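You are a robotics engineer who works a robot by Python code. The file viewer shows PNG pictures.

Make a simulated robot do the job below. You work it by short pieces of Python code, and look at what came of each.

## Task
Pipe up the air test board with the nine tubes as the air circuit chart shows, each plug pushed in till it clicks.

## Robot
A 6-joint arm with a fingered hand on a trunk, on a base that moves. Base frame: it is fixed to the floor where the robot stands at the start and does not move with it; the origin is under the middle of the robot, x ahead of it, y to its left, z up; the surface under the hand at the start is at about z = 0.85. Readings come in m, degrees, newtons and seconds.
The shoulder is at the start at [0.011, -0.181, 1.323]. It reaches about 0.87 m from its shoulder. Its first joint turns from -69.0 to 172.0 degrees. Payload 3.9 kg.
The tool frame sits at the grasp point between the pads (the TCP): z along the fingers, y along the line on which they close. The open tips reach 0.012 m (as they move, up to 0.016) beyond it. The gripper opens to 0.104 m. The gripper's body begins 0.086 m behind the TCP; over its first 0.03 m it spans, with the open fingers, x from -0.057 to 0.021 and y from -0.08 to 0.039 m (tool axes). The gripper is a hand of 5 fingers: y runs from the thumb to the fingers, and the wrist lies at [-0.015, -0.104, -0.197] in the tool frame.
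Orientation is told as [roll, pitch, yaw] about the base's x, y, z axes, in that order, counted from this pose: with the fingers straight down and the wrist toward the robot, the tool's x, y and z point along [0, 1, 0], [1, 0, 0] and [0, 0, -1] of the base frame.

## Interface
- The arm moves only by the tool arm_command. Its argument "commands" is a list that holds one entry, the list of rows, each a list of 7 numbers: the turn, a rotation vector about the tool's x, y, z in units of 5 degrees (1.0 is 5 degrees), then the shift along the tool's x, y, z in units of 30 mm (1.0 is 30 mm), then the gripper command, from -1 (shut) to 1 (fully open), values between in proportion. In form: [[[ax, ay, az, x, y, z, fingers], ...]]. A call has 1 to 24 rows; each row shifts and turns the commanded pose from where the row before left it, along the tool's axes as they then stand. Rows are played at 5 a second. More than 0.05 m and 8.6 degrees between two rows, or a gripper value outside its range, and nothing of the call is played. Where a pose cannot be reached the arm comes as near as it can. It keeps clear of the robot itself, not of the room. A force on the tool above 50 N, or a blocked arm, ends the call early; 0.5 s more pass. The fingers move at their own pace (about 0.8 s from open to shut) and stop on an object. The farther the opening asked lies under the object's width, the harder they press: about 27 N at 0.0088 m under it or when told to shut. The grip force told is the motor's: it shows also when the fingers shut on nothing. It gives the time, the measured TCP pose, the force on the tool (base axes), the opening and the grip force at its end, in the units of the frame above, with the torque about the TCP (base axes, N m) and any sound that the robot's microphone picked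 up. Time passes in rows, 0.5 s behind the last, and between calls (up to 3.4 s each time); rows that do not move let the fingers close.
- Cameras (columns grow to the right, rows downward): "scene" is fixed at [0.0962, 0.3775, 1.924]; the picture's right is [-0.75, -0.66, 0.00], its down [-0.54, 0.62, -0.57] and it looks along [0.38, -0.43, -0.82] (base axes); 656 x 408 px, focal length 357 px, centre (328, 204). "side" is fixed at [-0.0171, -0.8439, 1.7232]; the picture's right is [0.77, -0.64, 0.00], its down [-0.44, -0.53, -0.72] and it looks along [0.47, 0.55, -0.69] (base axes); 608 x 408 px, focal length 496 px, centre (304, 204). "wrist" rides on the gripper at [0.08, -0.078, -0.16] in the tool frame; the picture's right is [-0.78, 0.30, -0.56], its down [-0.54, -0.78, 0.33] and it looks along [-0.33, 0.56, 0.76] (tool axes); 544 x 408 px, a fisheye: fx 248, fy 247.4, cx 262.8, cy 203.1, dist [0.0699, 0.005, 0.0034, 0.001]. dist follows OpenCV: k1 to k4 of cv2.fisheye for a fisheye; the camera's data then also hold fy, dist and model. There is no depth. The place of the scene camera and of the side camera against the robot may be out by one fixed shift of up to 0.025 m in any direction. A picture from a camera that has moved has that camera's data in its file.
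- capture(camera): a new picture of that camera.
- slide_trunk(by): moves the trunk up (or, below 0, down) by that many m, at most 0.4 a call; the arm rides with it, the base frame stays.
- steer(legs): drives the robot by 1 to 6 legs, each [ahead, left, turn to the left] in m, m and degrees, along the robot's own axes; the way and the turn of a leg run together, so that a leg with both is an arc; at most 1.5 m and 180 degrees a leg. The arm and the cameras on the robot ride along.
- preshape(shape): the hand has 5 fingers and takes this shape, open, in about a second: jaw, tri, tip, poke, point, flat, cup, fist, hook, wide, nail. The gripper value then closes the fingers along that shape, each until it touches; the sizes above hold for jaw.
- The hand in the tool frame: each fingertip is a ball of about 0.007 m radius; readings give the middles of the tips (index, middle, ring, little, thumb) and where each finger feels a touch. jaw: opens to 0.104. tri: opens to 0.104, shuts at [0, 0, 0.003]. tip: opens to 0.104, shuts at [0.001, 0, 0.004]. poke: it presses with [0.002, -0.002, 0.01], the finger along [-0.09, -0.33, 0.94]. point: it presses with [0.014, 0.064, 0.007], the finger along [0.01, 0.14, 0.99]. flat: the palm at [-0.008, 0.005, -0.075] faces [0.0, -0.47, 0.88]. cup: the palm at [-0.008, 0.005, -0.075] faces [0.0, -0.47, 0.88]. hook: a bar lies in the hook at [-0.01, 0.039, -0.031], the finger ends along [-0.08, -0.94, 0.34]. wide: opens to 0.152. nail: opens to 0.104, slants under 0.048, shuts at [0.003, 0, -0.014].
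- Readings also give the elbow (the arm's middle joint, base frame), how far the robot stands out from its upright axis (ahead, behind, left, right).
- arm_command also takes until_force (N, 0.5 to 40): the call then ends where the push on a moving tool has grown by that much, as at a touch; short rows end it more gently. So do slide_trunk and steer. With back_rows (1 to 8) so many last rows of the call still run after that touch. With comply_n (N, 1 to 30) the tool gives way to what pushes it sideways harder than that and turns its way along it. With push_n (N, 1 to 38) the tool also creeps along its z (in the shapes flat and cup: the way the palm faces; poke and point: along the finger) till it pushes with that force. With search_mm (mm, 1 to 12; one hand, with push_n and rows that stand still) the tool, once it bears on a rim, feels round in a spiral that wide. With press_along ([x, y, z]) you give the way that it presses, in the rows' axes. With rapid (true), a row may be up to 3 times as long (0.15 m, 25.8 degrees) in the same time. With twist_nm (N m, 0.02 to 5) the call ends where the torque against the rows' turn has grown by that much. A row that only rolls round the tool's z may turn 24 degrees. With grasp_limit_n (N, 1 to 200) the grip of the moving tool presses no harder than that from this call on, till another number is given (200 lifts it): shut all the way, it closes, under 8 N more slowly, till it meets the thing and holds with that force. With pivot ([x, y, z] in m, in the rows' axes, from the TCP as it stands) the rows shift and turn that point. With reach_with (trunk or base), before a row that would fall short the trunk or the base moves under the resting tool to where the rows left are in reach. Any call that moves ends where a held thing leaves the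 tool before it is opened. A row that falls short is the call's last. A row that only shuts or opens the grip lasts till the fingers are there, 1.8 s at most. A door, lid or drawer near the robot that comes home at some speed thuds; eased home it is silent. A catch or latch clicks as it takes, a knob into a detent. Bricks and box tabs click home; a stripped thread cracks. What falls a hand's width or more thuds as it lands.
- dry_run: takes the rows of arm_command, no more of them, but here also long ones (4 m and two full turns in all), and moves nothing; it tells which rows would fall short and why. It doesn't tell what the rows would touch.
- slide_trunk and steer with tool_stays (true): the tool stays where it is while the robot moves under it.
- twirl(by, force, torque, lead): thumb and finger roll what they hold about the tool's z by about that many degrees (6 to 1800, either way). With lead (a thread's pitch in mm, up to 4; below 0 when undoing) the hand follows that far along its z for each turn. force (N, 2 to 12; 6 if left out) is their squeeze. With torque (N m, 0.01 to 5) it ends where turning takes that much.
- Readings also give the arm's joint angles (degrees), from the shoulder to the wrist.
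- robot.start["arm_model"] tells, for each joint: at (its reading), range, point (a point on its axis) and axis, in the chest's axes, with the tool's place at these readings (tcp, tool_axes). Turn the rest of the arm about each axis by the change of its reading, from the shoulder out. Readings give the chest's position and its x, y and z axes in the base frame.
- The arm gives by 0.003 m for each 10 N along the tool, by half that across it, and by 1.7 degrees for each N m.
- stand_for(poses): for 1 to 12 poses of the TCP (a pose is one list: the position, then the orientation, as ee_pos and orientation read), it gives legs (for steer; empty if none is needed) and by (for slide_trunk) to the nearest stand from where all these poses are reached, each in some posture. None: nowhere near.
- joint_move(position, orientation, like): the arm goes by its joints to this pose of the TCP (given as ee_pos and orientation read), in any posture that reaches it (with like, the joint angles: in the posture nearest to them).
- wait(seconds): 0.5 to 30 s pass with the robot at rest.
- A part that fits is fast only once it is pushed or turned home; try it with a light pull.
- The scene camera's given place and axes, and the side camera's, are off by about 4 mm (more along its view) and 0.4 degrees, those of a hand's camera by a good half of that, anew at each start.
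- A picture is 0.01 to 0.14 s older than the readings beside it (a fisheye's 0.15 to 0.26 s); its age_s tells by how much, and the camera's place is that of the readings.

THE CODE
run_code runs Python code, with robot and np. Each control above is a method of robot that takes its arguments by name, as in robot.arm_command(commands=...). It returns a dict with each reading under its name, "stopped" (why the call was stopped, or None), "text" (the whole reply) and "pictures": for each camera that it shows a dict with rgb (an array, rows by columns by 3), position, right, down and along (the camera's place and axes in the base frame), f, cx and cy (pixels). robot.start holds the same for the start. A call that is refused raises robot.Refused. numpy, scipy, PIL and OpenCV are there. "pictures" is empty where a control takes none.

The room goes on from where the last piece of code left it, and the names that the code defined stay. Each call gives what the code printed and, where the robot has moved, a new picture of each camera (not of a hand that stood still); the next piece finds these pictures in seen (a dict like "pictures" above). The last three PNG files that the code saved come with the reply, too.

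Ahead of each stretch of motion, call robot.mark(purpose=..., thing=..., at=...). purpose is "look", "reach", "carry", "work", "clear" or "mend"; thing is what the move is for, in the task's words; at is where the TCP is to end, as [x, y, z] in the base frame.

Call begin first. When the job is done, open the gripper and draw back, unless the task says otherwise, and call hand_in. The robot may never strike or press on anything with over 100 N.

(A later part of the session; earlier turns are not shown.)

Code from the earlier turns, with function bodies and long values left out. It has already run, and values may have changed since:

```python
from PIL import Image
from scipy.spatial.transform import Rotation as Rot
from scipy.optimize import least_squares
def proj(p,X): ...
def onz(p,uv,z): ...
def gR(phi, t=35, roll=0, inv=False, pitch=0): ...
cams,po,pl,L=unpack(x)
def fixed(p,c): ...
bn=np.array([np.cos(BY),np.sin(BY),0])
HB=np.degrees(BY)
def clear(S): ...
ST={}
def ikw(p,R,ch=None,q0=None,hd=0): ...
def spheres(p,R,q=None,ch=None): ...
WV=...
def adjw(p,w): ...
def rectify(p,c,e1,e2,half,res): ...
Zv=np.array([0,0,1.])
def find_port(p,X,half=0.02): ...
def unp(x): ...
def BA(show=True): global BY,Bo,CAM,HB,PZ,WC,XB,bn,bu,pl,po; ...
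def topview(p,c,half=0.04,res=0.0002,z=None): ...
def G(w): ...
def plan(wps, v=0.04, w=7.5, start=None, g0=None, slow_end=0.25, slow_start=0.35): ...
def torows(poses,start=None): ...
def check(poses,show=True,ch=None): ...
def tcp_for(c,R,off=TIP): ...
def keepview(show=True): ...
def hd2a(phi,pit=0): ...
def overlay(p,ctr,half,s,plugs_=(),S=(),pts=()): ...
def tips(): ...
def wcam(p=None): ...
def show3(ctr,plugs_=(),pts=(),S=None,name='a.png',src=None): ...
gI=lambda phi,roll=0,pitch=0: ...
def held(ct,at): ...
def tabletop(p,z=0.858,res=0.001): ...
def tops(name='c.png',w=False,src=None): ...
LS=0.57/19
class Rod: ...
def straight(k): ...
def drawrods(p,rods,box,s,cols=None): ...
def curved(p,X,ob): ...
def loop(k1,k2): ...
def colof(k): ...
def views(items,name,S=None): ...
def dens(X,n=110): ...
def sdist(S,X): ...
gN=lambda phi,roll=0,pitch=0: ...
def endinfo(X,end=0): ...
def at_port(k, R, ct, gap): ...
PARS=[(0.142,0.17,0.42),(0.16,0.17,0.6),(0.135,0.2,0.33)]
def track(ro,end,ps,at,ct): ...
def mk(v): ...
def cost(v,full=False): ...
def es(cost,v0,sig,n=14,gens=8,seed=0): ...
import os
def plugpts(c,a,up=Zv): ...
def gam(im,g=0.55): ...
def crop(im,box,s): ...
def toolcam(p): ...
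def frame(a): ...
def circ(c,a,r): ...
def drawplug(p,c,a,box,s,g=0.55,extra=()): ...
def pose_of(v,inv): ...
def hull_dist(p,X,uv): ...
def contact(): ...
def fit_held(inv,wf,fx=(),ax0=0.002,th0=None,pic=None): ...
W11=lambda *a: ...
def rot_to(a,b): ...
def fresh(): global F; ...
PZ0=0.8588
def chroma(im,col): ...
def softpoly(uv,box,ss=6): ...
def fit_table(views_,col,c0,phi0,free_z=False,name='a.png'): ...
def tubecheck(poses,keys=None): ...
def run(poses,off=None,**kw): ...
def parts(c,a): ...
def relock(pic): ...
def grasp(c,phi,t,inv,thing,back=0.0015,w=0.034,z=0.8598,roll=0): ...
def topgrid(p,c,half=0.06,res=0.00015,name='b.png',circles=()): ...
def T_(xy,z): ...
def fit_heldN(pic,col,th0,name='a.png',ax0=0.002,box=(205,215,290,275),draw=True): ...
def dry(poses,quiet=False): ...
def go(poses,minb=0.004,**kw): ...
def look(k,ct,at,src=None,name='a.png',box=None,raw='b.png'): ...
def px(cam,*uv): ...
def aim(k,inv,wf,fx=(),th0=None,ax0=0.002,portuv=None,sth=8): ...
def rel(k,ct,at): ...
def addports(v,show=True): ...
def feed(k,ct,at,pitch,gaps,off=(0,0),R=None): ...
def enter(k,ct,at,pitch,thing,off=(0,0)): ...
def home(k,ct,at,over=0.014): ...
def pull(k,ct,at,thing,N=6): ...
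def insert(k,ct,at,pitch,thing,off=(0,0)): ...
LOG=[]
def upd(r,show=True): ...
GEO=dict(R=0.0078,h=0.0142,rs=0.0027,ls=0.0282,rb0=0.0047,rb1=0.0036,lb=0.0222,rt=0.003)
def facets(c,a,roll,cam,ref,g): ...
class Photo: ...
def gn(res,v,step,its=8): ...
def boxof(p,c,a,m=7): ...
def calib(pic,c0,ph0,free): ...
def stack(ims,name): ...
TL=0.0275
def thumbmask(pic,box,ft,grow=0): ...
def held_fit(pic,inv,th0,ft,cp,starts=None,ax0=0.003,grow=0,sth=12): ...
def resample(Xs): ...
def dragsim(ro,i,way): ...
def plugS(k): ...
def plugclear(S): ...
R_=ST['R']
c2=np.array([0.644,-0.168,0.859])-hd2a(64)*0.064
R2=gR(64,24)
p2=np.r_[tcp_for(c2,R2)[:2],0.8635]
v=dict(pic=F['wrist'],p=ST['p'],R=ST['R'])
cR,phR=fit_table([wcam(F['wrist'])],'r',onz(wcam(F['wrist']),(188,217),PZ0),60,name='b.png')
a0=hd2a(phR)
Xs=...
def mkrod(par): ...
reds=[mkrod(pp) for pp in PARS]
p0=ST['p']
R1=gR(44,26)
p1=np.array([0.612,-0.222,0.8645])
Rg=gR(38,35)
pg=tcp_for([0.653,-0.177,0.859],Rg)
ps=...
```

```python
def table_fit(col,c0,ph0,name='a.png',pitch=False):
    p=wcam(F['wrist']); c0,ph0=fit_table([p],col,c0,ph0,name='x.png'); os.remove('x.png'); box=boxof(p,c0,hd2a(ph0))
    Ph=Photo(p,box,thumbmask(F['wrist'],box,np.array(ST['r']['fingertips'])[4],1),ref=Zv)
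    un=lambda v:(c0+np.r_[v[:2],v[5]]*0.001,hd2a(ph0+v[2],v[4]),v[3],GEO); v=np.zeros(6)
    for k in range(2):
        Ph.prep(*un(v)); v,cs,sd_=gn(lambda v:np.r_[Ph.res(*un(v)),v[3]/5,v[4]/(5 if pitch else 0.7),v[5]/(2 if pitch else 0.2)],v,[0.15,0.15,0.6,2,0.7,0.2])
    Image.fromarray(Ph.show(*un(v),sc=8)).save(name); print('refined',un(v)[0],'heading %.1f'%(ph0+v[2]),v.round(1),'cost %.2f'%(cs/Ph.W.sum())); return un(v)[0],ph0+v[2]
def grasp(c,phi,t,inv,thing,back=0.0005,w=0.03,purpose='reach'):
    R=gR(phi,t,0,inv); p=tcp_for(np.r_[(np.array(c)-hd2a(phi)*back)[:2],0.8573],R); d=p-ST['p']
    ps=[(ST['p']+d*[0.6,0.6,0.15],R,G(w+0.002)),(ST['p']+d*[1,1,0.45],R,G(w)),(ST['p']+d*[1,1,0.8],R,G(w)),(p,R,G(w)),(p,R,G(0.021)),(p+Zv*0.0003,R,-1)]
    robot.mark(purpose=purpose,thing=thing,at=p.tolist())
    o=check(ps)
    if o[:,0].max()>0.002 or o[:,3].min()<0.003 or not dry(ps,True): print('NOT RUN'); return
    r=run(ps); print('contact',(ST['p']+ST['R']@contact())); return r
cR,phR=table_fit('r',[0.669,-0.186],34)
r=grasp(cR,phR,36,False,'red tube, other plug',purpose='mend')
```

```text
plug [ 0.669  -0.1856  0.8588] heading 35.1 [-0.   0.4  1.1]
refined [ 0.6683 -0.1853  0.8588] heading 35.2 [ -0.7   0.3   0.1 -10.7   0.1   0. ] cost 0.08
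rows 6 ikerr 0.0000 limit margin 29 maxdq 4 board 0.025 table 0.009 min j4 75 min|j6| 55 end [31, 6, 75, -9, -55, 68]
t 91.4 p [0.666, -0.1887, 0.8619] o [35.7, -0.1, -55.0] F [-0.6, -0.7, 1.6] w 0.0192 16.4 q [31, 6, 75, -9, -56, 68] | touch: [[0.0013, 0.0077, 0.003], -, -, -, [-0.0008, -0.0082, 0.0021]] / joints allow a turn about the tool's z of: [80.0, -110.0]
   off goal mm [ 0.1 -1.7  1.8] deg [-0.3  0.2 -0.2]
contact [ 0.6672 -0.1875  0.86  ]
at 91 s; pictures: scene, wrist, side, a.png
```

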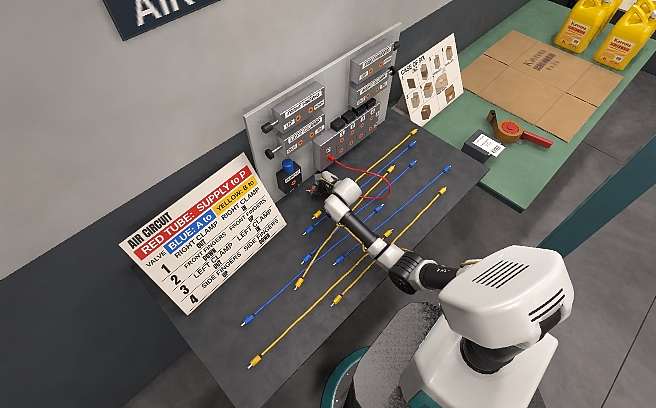

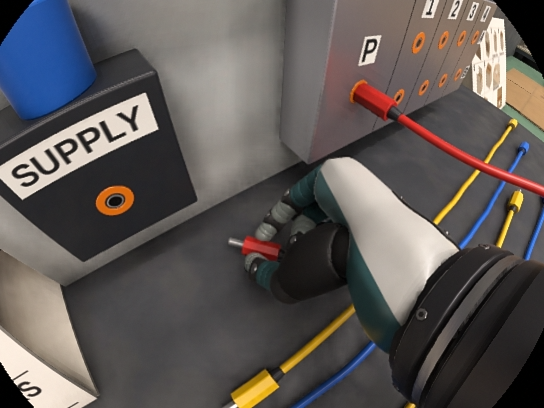

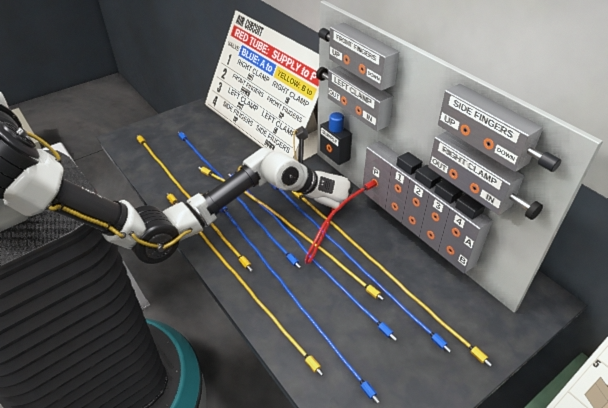

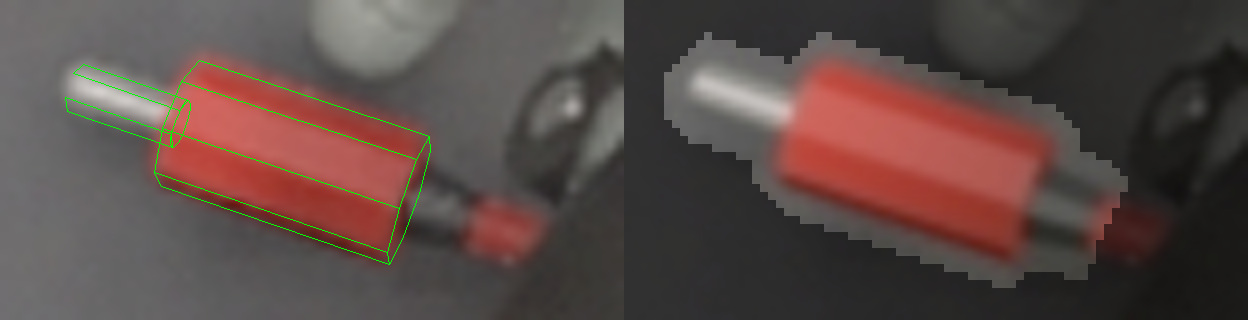

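```python
CN=np.array([0.0018,0.0003,0.0038]); AN=np.array([np.cos(np.radians(36)),0,np.sin(np.radians(36))]); ct,at=CN,AN
def at_port(k,R,ct,gap): return po[k]-bn*(TL+gap)-R@ct
Rs=gR(HB,36,20); p0=ST['p']; R_=ST['R']
ps=[(p0,R_,-1)]+plan([(p0+[-0.004,0,0.025],R_,-1),(np.array([0.645,-0.17,0.93]),gR(15,36,10),-1),(at_port('S',Rs,CN,0.022),Rs,-1),(at_port('S',Rs,CN,0.006),Rs,-1)],v=0.022,w=6)
robot.mark(purpose='carry',thing='red tube plug to SUPPLY',at=ps[-1][0].tolist())
r=go(ps)
```

```text
rows 11 ikerr 0.0000 limit margin 15 maxdq 5 board 0.025 table 0.011 min j4 75 min|j6| 56 end [43, -8, 75, -30, -88, 109]
t 92.8 p [0.6607, -0.1847, 0.8905] o [36.2, 2.4, -59.5] F [0.3, 0.5, -0.4] w 0.0002 9.7 q [32, 4, 80, -12, -64, 73] | joints allow a turn about the tool's z of: [90.0, -130.0] / stopped in row 5: the held thing left the tool; the commanded pose is now the measured one
   off goal mm [  1.8 -65.9 -61. ] deg [-17.3  -4.3  33.8]
at 93 s; pictures: scene, wrist, side
```

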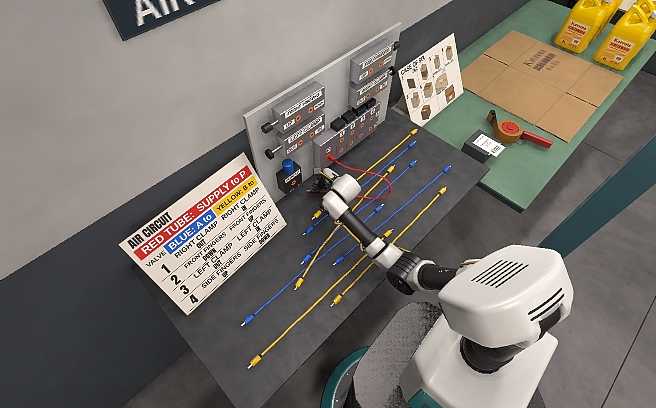

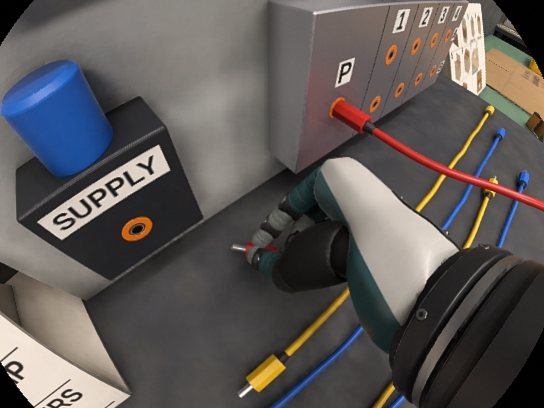

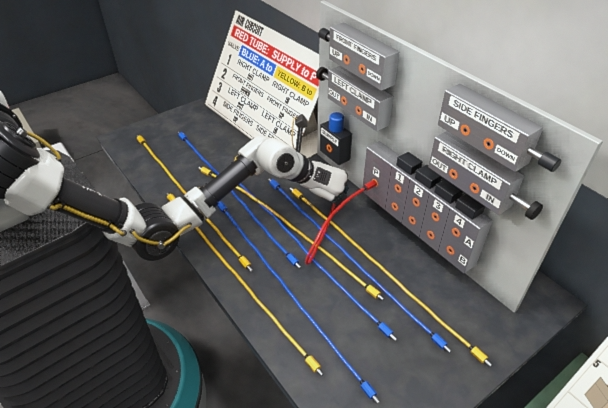

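```python
Image.fromarray(np.hstack([crop(LOG[-2]['pictures']['wrist']['rgb'],(215,205,295,285),10),crop(LOG[-1]['pictures']['wrist']['rgb'],(215,205,295,285),10)])).save('b.png')
print(LOG[-2]['fingertips'],LOG[-1]['fingertips'])
ST['g']=-1; Rg=gR(35,36); pg=tcp_for([0.668,-0.185,0.859],Rg)
robot.mark(purpose='mend',thing='red tube, other plug',at=pg.tolist())
p1=pg+[0,0,0.022]
r=go([((ST['p']+p1)/2,Rg,G(0.032)),(p1,Rg,G(0.032))]); fresh(); relock(F['wrist'])
cR,phR=table_fit('r',onz(wcam(F['wrist']),(262,252),PZ0),35)
```

```text
Traceback (most recent call last):
  File "code81", line 2, in <module>
    Image.fromarray(np.hstack([crop(LOG[-2]['pictures']['wrist']['rgb'],(215,205,295,285),10),crop(LOG[-1]['pictures']['wrist']['rgb'],(215,205,295,285),10)])).save('b.png')
                                    ~~~~~~~~~~~~~~~~~~~^^^^^^^^^
KeyError: 'wrist'
at 93 s; pictures: none, as the robot has not moved
```

```python
print(LOG[-2]['fingertips'],LOG[-1]['fingertips'])
ST['g']=-1; Rg=gR(35,36); pg=tcp_for([0.668,-0.185,0.859],Rg)
robot.mark(purpose='mend',thing='red tube, other plug',at=pg.tolist())
p1=pg+[0,0,0.022]
r=go([((ST['p']+p1)/2,Rg,G(0.032)),(p1,Rg,G(0.032))]); fresh(); relock(F['wrist'])
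cR,phR=table_fit('r',onz(wcam(F['wrist']),(262,252),PZ0),35)
```

```text
[[0.0005, 0.0123, 0.0014], [-0.0076, -0.0046, -0.0563], [-0.0245, -0.0061, -0.0632], [-0.0363, -0.0076, -0.0684], [0.0012, -0.0138, 0.0021]] [[0.0012, 0.0077, 0.0044], [-0.0077, -0.0038, -0.0482], [-0.0254, -0.0058, -0.0551], [-0.0363, -0.0077, -0.0606], [-0.0001, -0.0061, 0.0025]]
rows 2 ikerr 0.0000 limit margin 29 maxdq 5 board 0.025 table 0.033 min j4 78 min|j6| 59 end [32, 6, 78, -8, -59, 68]
t 93.7 p [0.6663, -0.1846, 0.884] o [36.0, -0.2, -54.7] F [0.1, -0.4, 0.5] w 0.0277 0.1 q [32, 5, 78, -9, -59, 67] | joints allow a turn about the tool's z of: [90.0, -120.0]
   off goal mm [0.3 1.8 0.5] deg [-0.2 -0.1  0.3]
plug [ 0.6683 -0.189   0.8588] heading 37.7 [-6.   2.1  2.7]
refined [ 0.6673 -0.1884  0.8589] heading 35.5 [-1.   0.6 -2.2 -8.9  0.   0.1] cost 0.13
at 94 s; pictures: scene, wrist, side, a.png
```

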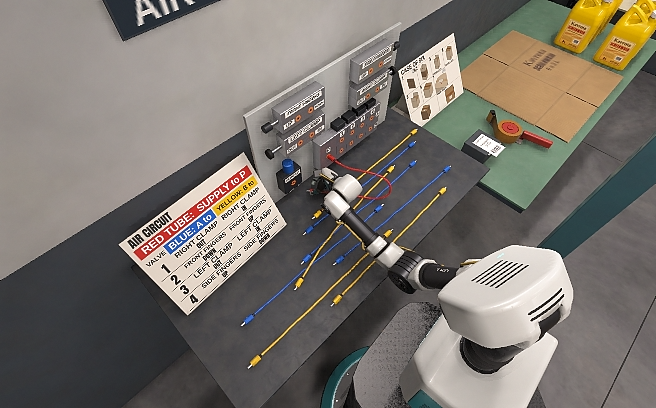

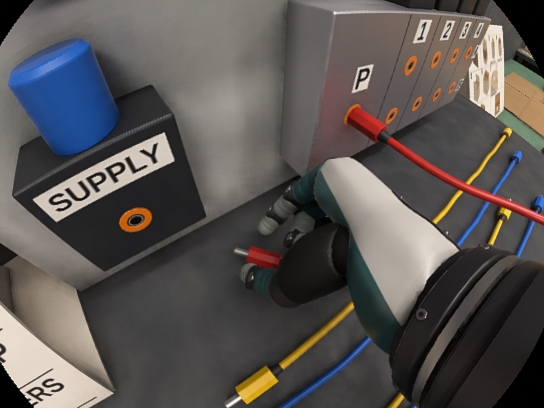

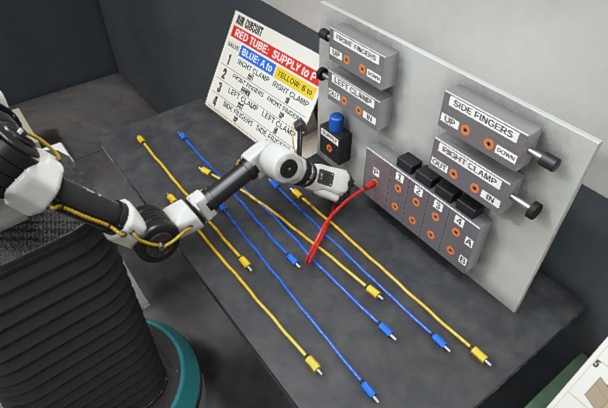

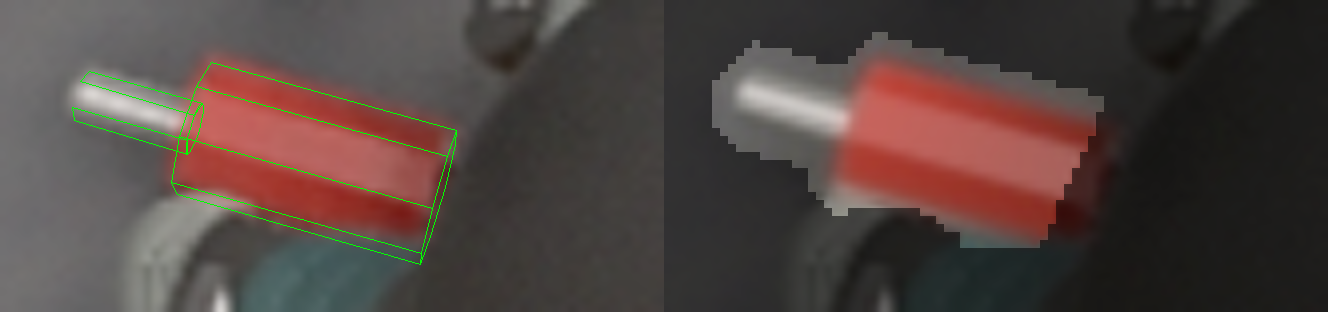

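```python
def grasp(c,phi,t,inv,thing,back=0.0005,w=0.03,purpose='reach',z=0.8563,lim=10):
    R=gR(phi,t,0,inv); p=tcp_for(np.r_[(np.array(c)-hd2a(phi)*back)[:2],z],R); d=p-ST['p']
    ps=[(ST['p']+d*[0.6,0.6,0.15],R,G(w)),(ST['p']+d*[1,1,0.45],R,G(w)),(ST['p']+d*[1,1,0.8],R,G(w-0.004)),(p,R,G(w-0.006)),(p,R,-1),(p,R,-1),(p,R,-1)]
    robot.mark(purpose=purpose,thing=thing,at=p.tolist())
    o=check(ps)
    if o[:,0].max()>0.002 or o[:,3].min()<0.003 or not dry(ps,True): print('NOT RUN'); return
    r=run(ps,grasp_limit_n=lim); print('contact',(ST['p']+ST['R']@contact()),r['fingertips'][0],r['fingertips'][4]); return r
r=grasp(cR,phR,39,False,'red tube, other plug',purpose='mend'); fresh()
print(proj(toolcam(F['wrist']),np.array(ST['r']['fingertips'])[4]))
(ct,at),im=held_fit(F['wrist'],False,39,np.array(ST['r']['fingertips'])[4],contact(),ax0=0.001,sth=2,starts=[(39,0),(39,22)]); stack([im],'a.png')
```

```text
rows 7 ikerr 0.0000 limit margin 30 maxdq 3 board 0.023 table 0.005 min j4 76 min|j6| 52 end [29, 7, 76, -6, -52, 69]
t 95.9 p [0.665, -0.1915, 0.861] o [39.1, -0.2, -54.8] F [0.2, -1.4, 4.4] w 0.0097 9.3 q [29, 7, 76, -7, -53, 69] | mean force: [-0.38, -0.46, 5.03] / touch: [[-0.0007, 0.0089, 0.0067], -, -, -, [0.0, -0.0086, 0.0028]] / joints allow a turn about the tool's z of: [90.0, -110.0]
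   off goal mm [ 0.2 -1.3  2.3] deg [-0.1 -0.2 -0.3]
contact [ 0.6673 -0.1901  0.8571] [0.0014, 0.0109, 0.0044] [0.0011, -0.0139, 0.0033]
[[253.2506 266.1661]]
   0.134 [ 0.8  0.8  5.  38.6 -0.7 -5.7] tip [22.3  0.4 22.1]
   0.134 [ 0.7  1.   5.5 37.9 -0.9 39.2] tip [22.4  0.6 22.4]
sd [0.2 0.2 0.4 0.8 0.4 1.1]
at 96 s; pictures: scene, wrist, side, a.png
```

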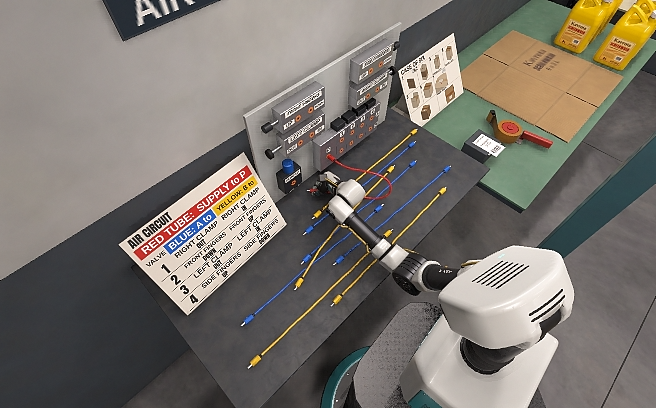

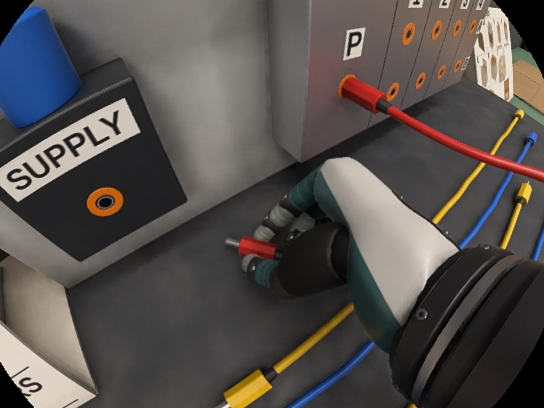

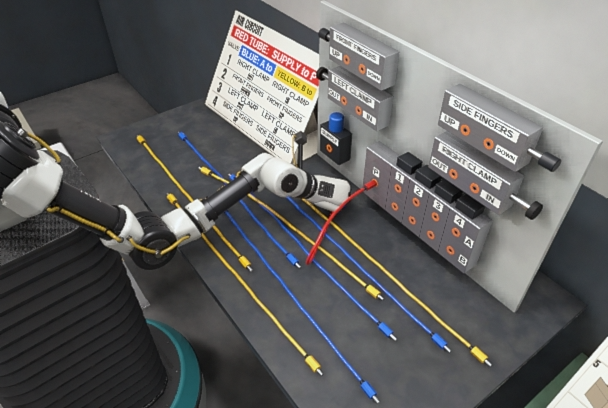

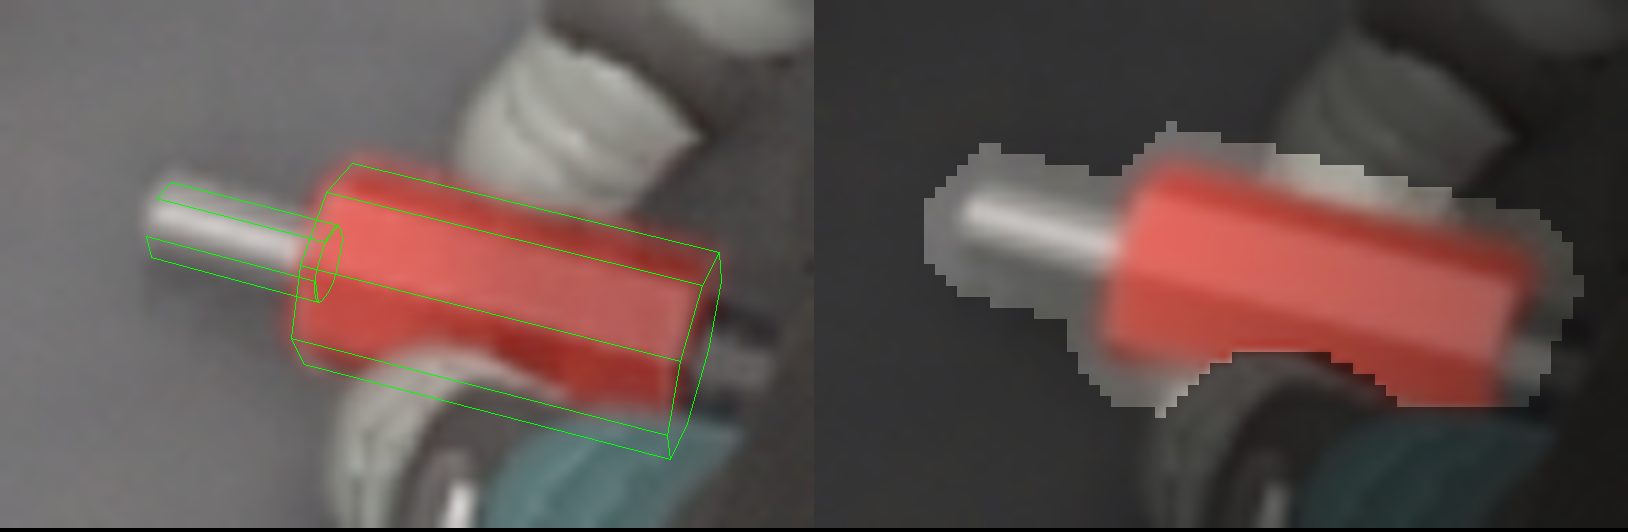

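```python
p0=ST['p']; R_=ST['R']; wB=F['wrist']
robot.mark(purpose='carry',thing='red tube plug to SUPPLY',at=(po['S']-bn*0.04).tolist())
r=run([(p0+Zv*d,R_,-1) for d in (0.004,0.010,0.018,0.026)]); print(r['fingertips'][0],r['fingertips'][4]); fresh()
(ct,at),im=held_fit(F['wrist'],False,39,np.array(ST['r']['fingertips'])[4],contact(),ax0=0.001,starts=[(39,0),(33,22)]); stack([im],'a.png')
```

```text
t 97.1 p [0.6635, -0.1902, 0.8855] o [39.0, 0.1, -54.7] F [0.1, 0.9, -0.9] w 0.0096 4.4 q [30, 7, 80, -6, -58, 68] | touch: [[0.0, 0.0067, 0.0052], -, -, -, [0.001, -0.0072, 0.0027]] / joints allow a turn about the tool's z of: [100.0, -120.0]
   off goal mm [-1.5  1.3 -1.5] deg [0.2 0.3 0.1]
[0.001, 0.012, 0.0044] [0.0013, -0.0141, 0.0034]
   0.163 [ 0.8  0.9  3.8 37.2  1.2 36.3] tip [22.7  1.5 20.5]
   0.171 [ 0.8  0.5  3.8 38.1 -0.8 -5.7] tip [22.4  0.1 20.7]
sd [0.1 0.2 0.3 0.9 0.4 1. ]
at 97 s; pictures: scene, wrist, side, a.png
```

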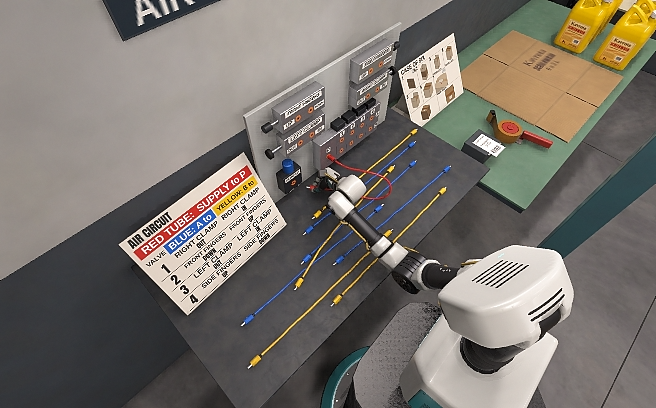

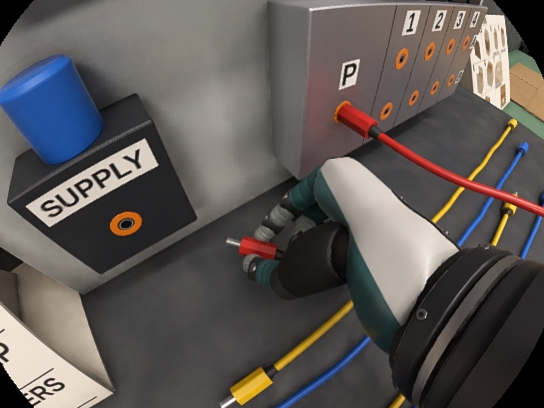

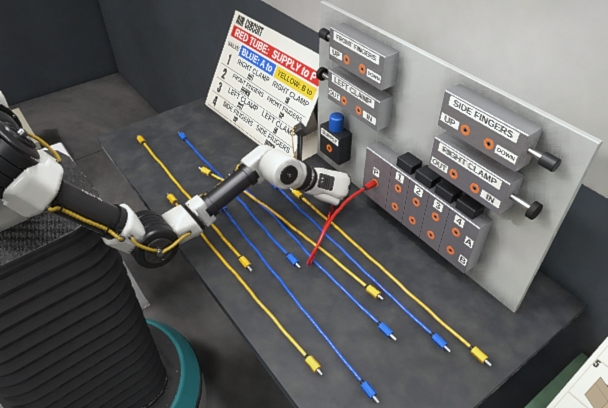

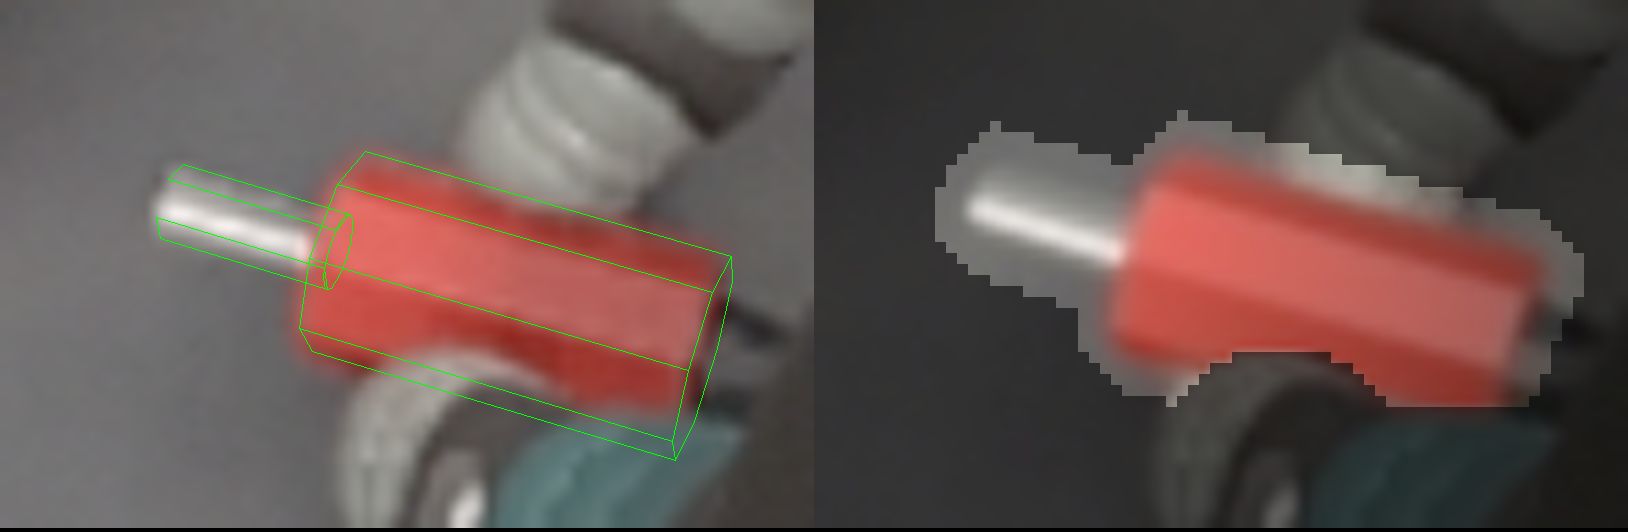

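```python
ct,at=pose_of([0.8,0.7,4.2,38,0],False)
Rs=gR(HB,38,20)
ps=plan([(np.array([0.647,-0.172,0.935]),gR(15,38,10),-1),(at_port('S',Rs,ct,0.022),Rs,-1),(at_port('S',Rs,ct,0.006),Rs,-1)],v=0.022,w=6)
r=go(ps)
```

```text
rows 9 ikerr 0.0000 limit margin 14 maxdq 6 board 0.028 table 0.039 min j4 76 min|j6| 60 end [42, -9, 76, -31, -86, 110]
t 99.6 p [0.6613, -0.1197, 0.9496] o [37.8, 20.0, -93.6] F [0.3, -0.9, 0.5] w 0.0084 4.2 q [42, -9, 76, -31, -86, 110] | touch: [[0.0001, 0.0074, 0.0045], -, -, -, [0.0005, -0.0073, 0.0029]] / joints allow a turn about the tool's z of: [70.0, -270.0]
   off goal mm [ 1.9 -1.  -2.8] deg [0.  0.2 0.1]
at 100 s; pictures: scene, wrist, side
```

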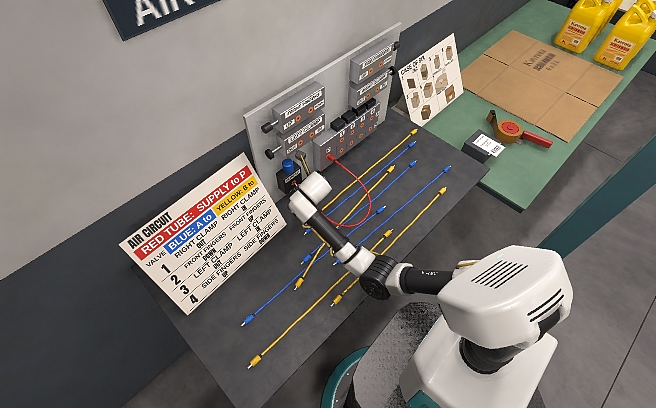

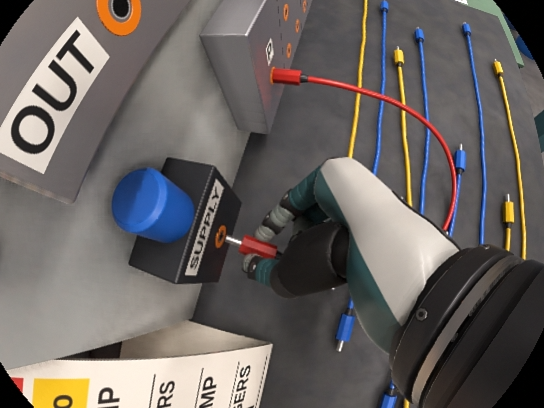

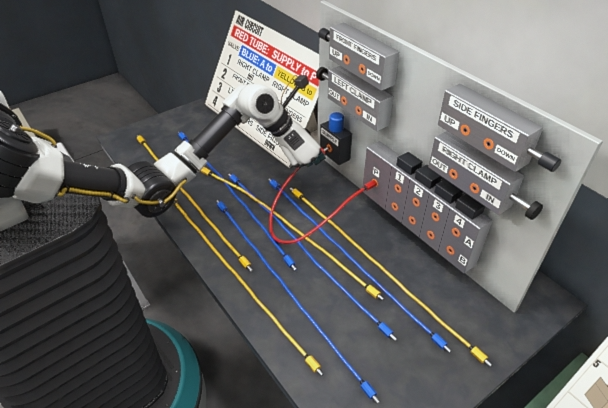

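```python
def parts(c,a):
    h=0.0139
    return dict(body=np.r_[circ(c-a*h,a,0.0074),circ(c+a*h,a,0.0074)],back=circ(c-a*h,a,0.0074),front=circ(c+a*h,a,0.0074),boot=np.r_[circ(c-a*h,a,0.0046),circ(c-a*0.0215,a,0.0036)],stem=np.r_[circ(c+a*h,a,0.0029),circ(c+a*TL,a,0.0029)])
def thumbmask(pic,box,ft,grow=0):
    tc=toolcam(pic); x0,y0,x1,y1=box; yy,xx=np.mgrid[y0:y1,x0:x1]+0.5; tu=proj(tc,ft)[0]
    du,dv=xx-tu[0],yy-tu[1]
    occ=(np.hypot(du-1.0,dv)<13+grow)|((du>0)&(dv>-13-grow+np.minimum(du,13)*0.47)&(dv<25))|(xx>281-(yy-250)*0.45)
    return (~occ).astype(float)
def held_fit(pic,inv,th0,ft,cp,starts=None,ax0=0.001,grow=0,sth=12,syaw=None,quiet=False):
    tc=toolcam(pic); box=(228,214,286,272) if inv else (212,220,288,272); syaw=syaw or (1.5 if inv else 3)
    Ph=Photo(tc,box,thumbmask(pic,box,ft,grow))
    def un(v): c,a=pose_of(v,inv); return c,a,v[5],GEO
    def res(v):
        c,a,ro,g=un(v); d=c-cp-[0,0.0005,0]
        return np.r_[Ph.res(c,a,ro,g),(d@a-ax0)/0.002,(d-a*(d@a))/[0.0006,0.0006,0.0006],v[4]/syaw,(v[3]-th0)/sth]
    out=[]
    for th,ro in starts or [(th0,0),(th0-8,-8),(th0+5,8),(th0-16,0),(th0-4,22)]:
        a=pose_of([0,0,0,th,0],inv)[1]; v=np.r_[(cp+a*ax0)*1000+[0,0.7,0],th,0,ro]
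        for k in range(3):
            Ph.prep(*un(v),dil=3 if k==0 else 2); v,cs,sd_=gn(res,v,[0.2,0.15,0.25,1,0.6,2],its=6)
        out.append((cs/Ph.W.sum(),v))
    v=min(out,key=lambda o:o[0])[1]; Ph.prep(*un(v)); o2=[]
    for _,v in out: v,cs,sd_=gn(res,v,[0.2,0.15,0.25,1,0.6,2],its=8); o2.append((cs,v))
    o2.sort(key=lambda o:o[0]); good=[o[1] for o in o2 if o[0]<o2[0][0]*1.04]; v=np.mean(good,0); v[5]=good[0][5]
    print('held',v.round(1),'cost %.3f'%(o2[0][0]/Ph.W.sum()),[(round(o[0]/o2[0][0],2),round(o[1][3],1),round(o[1][4],1)) for o in o2])
    return pose_of(v,inv),Ph.show(*un(v),sc=9)
def locate(k=None,portuv=None):
    pic=F['wrist']; rp=np.array(ST['r']['ee_pos']); relock(pic); tc=toolcam(pic); p0,R_=(ST['p']+rp)/2,ST['R'].copy()
    v=dict(pic=pic,p=p0,R=R_); addports(v,False); ob=dict(v['obs'])
    if portuv is not None: ob[k]=portuv
    def res(v):
        p=p0+v[:3]*0.001; R=Rot.from_rotvec(v[3:]*0.001).as_matrix()@R_
        return np.r_[v[:3]/0.9,v[3:]/2.5,np.ravel([(proj(tc,R.T@(po[kk]-p))[0]-uv)/0.45 for kk,uv in ob.items()])]
    v=least_squares(res,np.zeros(6),loss='soft_l1').x; ST['p']=p0+v[:3]*0.001; ST['R']=Rot.from_rotvec(v[3:]*0.001).as_matrix()@R_
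    print('hand',ST['p'],'shift',v[:3].round(1),list(ob))
def report(k,c,a):
    aw=ST['R']@a; print('tip (n,u,z) mm',rel(k,c,a),'pitch %.1f yaw %.1f'%(np.degrees(np.arcsin(aw[2])),np.degrees(np.arctan2(aw[1],aw[0]))-HB))
def aim2(k,inv,th0,portuv=None,ax0=0.001,**kw):
    fresh(); locate(k,portuv)
    (c,a),im=held_fit(F['wrist'],inv,th0,np.array(ST['r']['fingertips'])[4],contact(),ax0=ax0,**kw); stack([im],'b.png'); report(k,c,a); look(k,c,a,F); return c,a
ct,at=aim2('S',False,38)
```

```text
hand [ 0.6609 -0.1186  0.9499] shift [0. 0. 0.] []
held [ 0.9  0.8  4.8 28.4  1.  -2.6] cost 0.185 [(np.float64(1.0), np.float64(21.0), np.float64(-2.2)), (np.float64(1.0), np.float64(30.4), np.float64(1.8)), (np.float64(1.01), np.float64(30.9), np.float64(2.1)), (np.float64(1.01), np.float64(29.6), np.float64(1.5)), (np.float64(1.02), np.float64(30.1), np.float64(1.6))]
tip (n,u,z) mm [-4.4 -1.7  1.2] pitch 8.6 yaw -4.2
at 100 s; pictures: b.png, a.png
```

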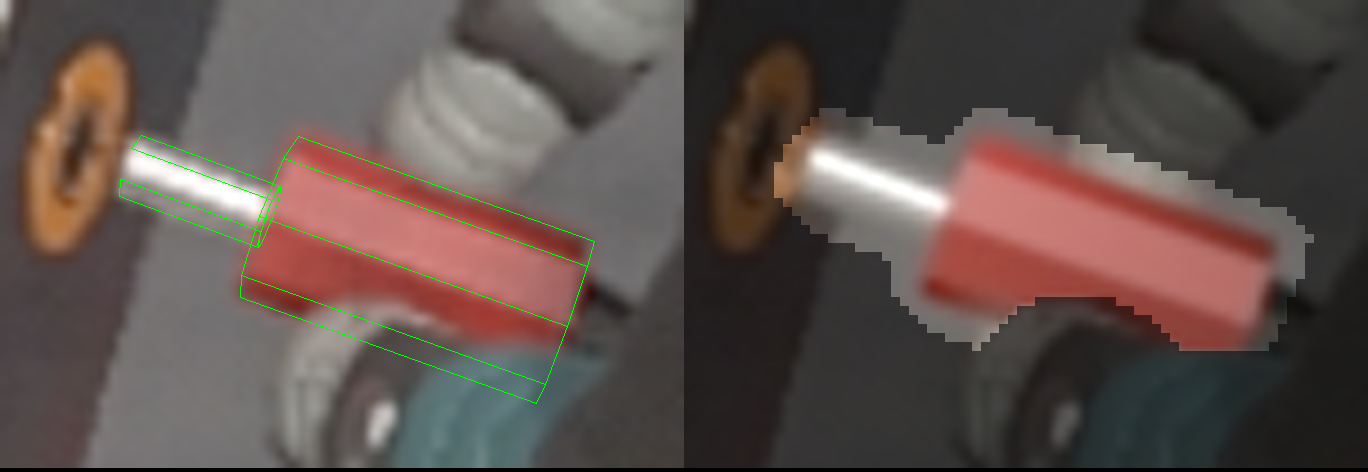

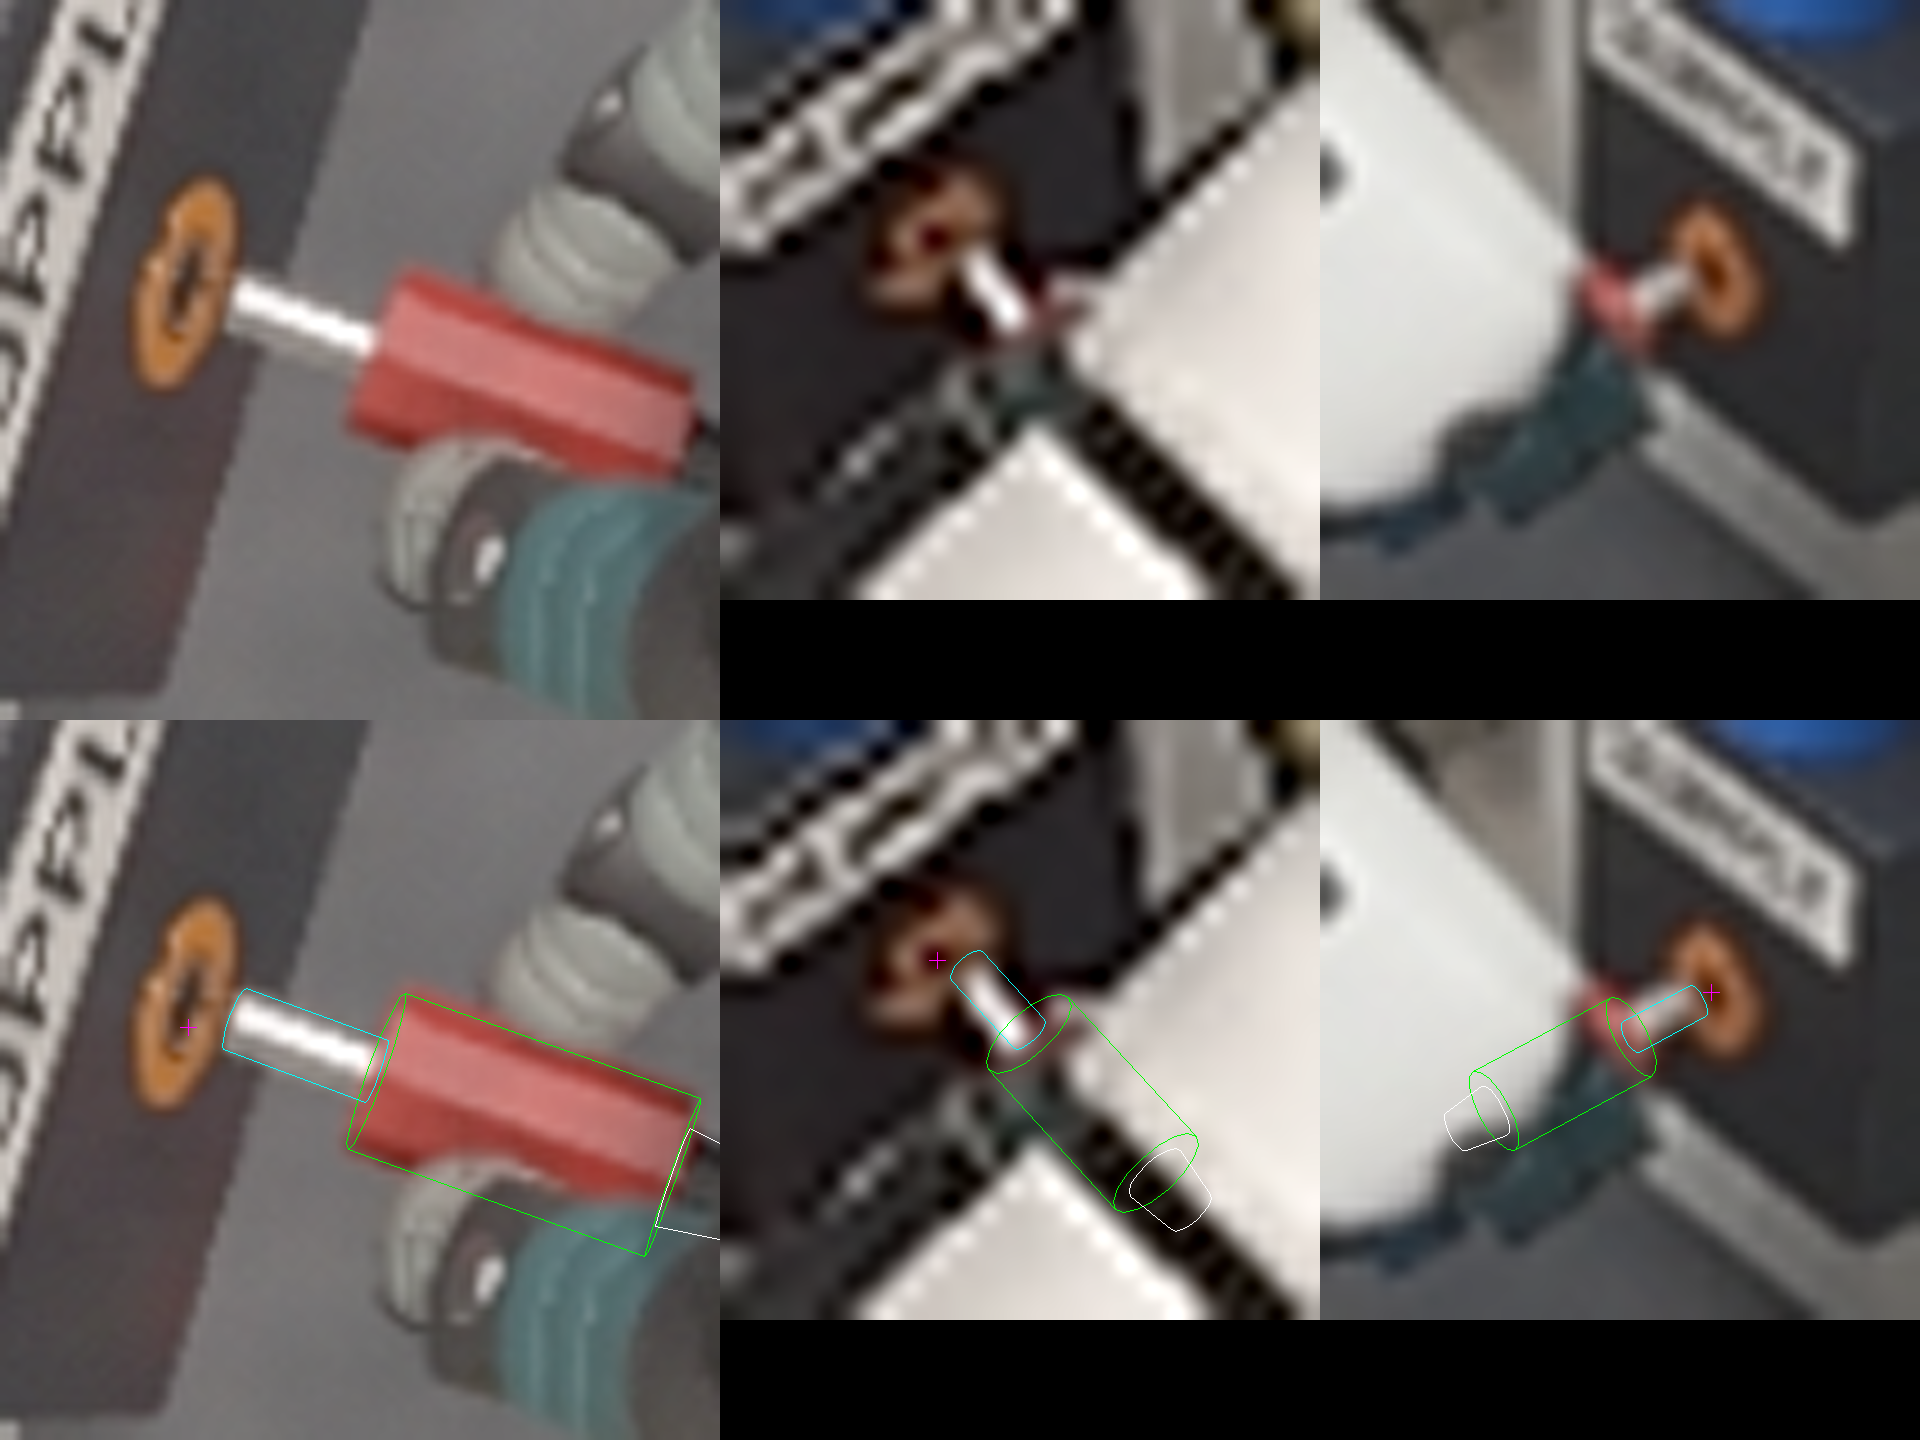

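```python
import inspect, time
uvS=px('wrist',(186,286)); print(uvS)
ct,at=aim2('S',False,38,portuv=uvS)
print(ST['r']['fingertips'], ST['r']['opening'] if 'opening' in ST['r'] else ST['r'].keys())
```

```text
[220.6667 236.7778]
hand [ 0.6604 -0.1169  0.9497] shift [-0.5  1.6 -0.2] ['S']
held [ 1.   0.7  4.6 28.4  1.  -1.7] cost 0.164 [(np.float64(1.0), np.float64(30.4), np.float64(1.8)), (np.float64(1.01), np.float64(21.1), np.float64(-2.3)), (np.float64(1.01), np.float64(29.8), np.float64(1.6)), (np.float64(1.01), np.float64(30.5), np.float64(1.9)), (np.float64(1.03), np.float64(30.4), np.float64(1.9))]
tip (n,u,z) mm [-5.1 -0.1  1.2] pitch 8.6 yaw -4.2
[[0.001, 0.012, 0.0044], [-0.0078, -0.0024, -0.0574], [-0.0256, -0.0052, -0.0627], [-0.0369, -0.0061, -0.0691], [0.0003, -0.0132, 0.0026]] dict_keys(['stopped', 'text', 'clock', 'ee_pos', 'orientation', 'wrist_force', 'moment', 'grip_width', 'finger_force', 'shape', 'fingertips', 'touch', 'joint angles', 'elbow', "joints allow a turn about the tool's z of", 'trunk travel left (down, up)', 'robot x, y, heading', 'stands out', 'chest position', 'chest axes', 'pictures'])
at 100 s; pictures: b.png, a.png
```

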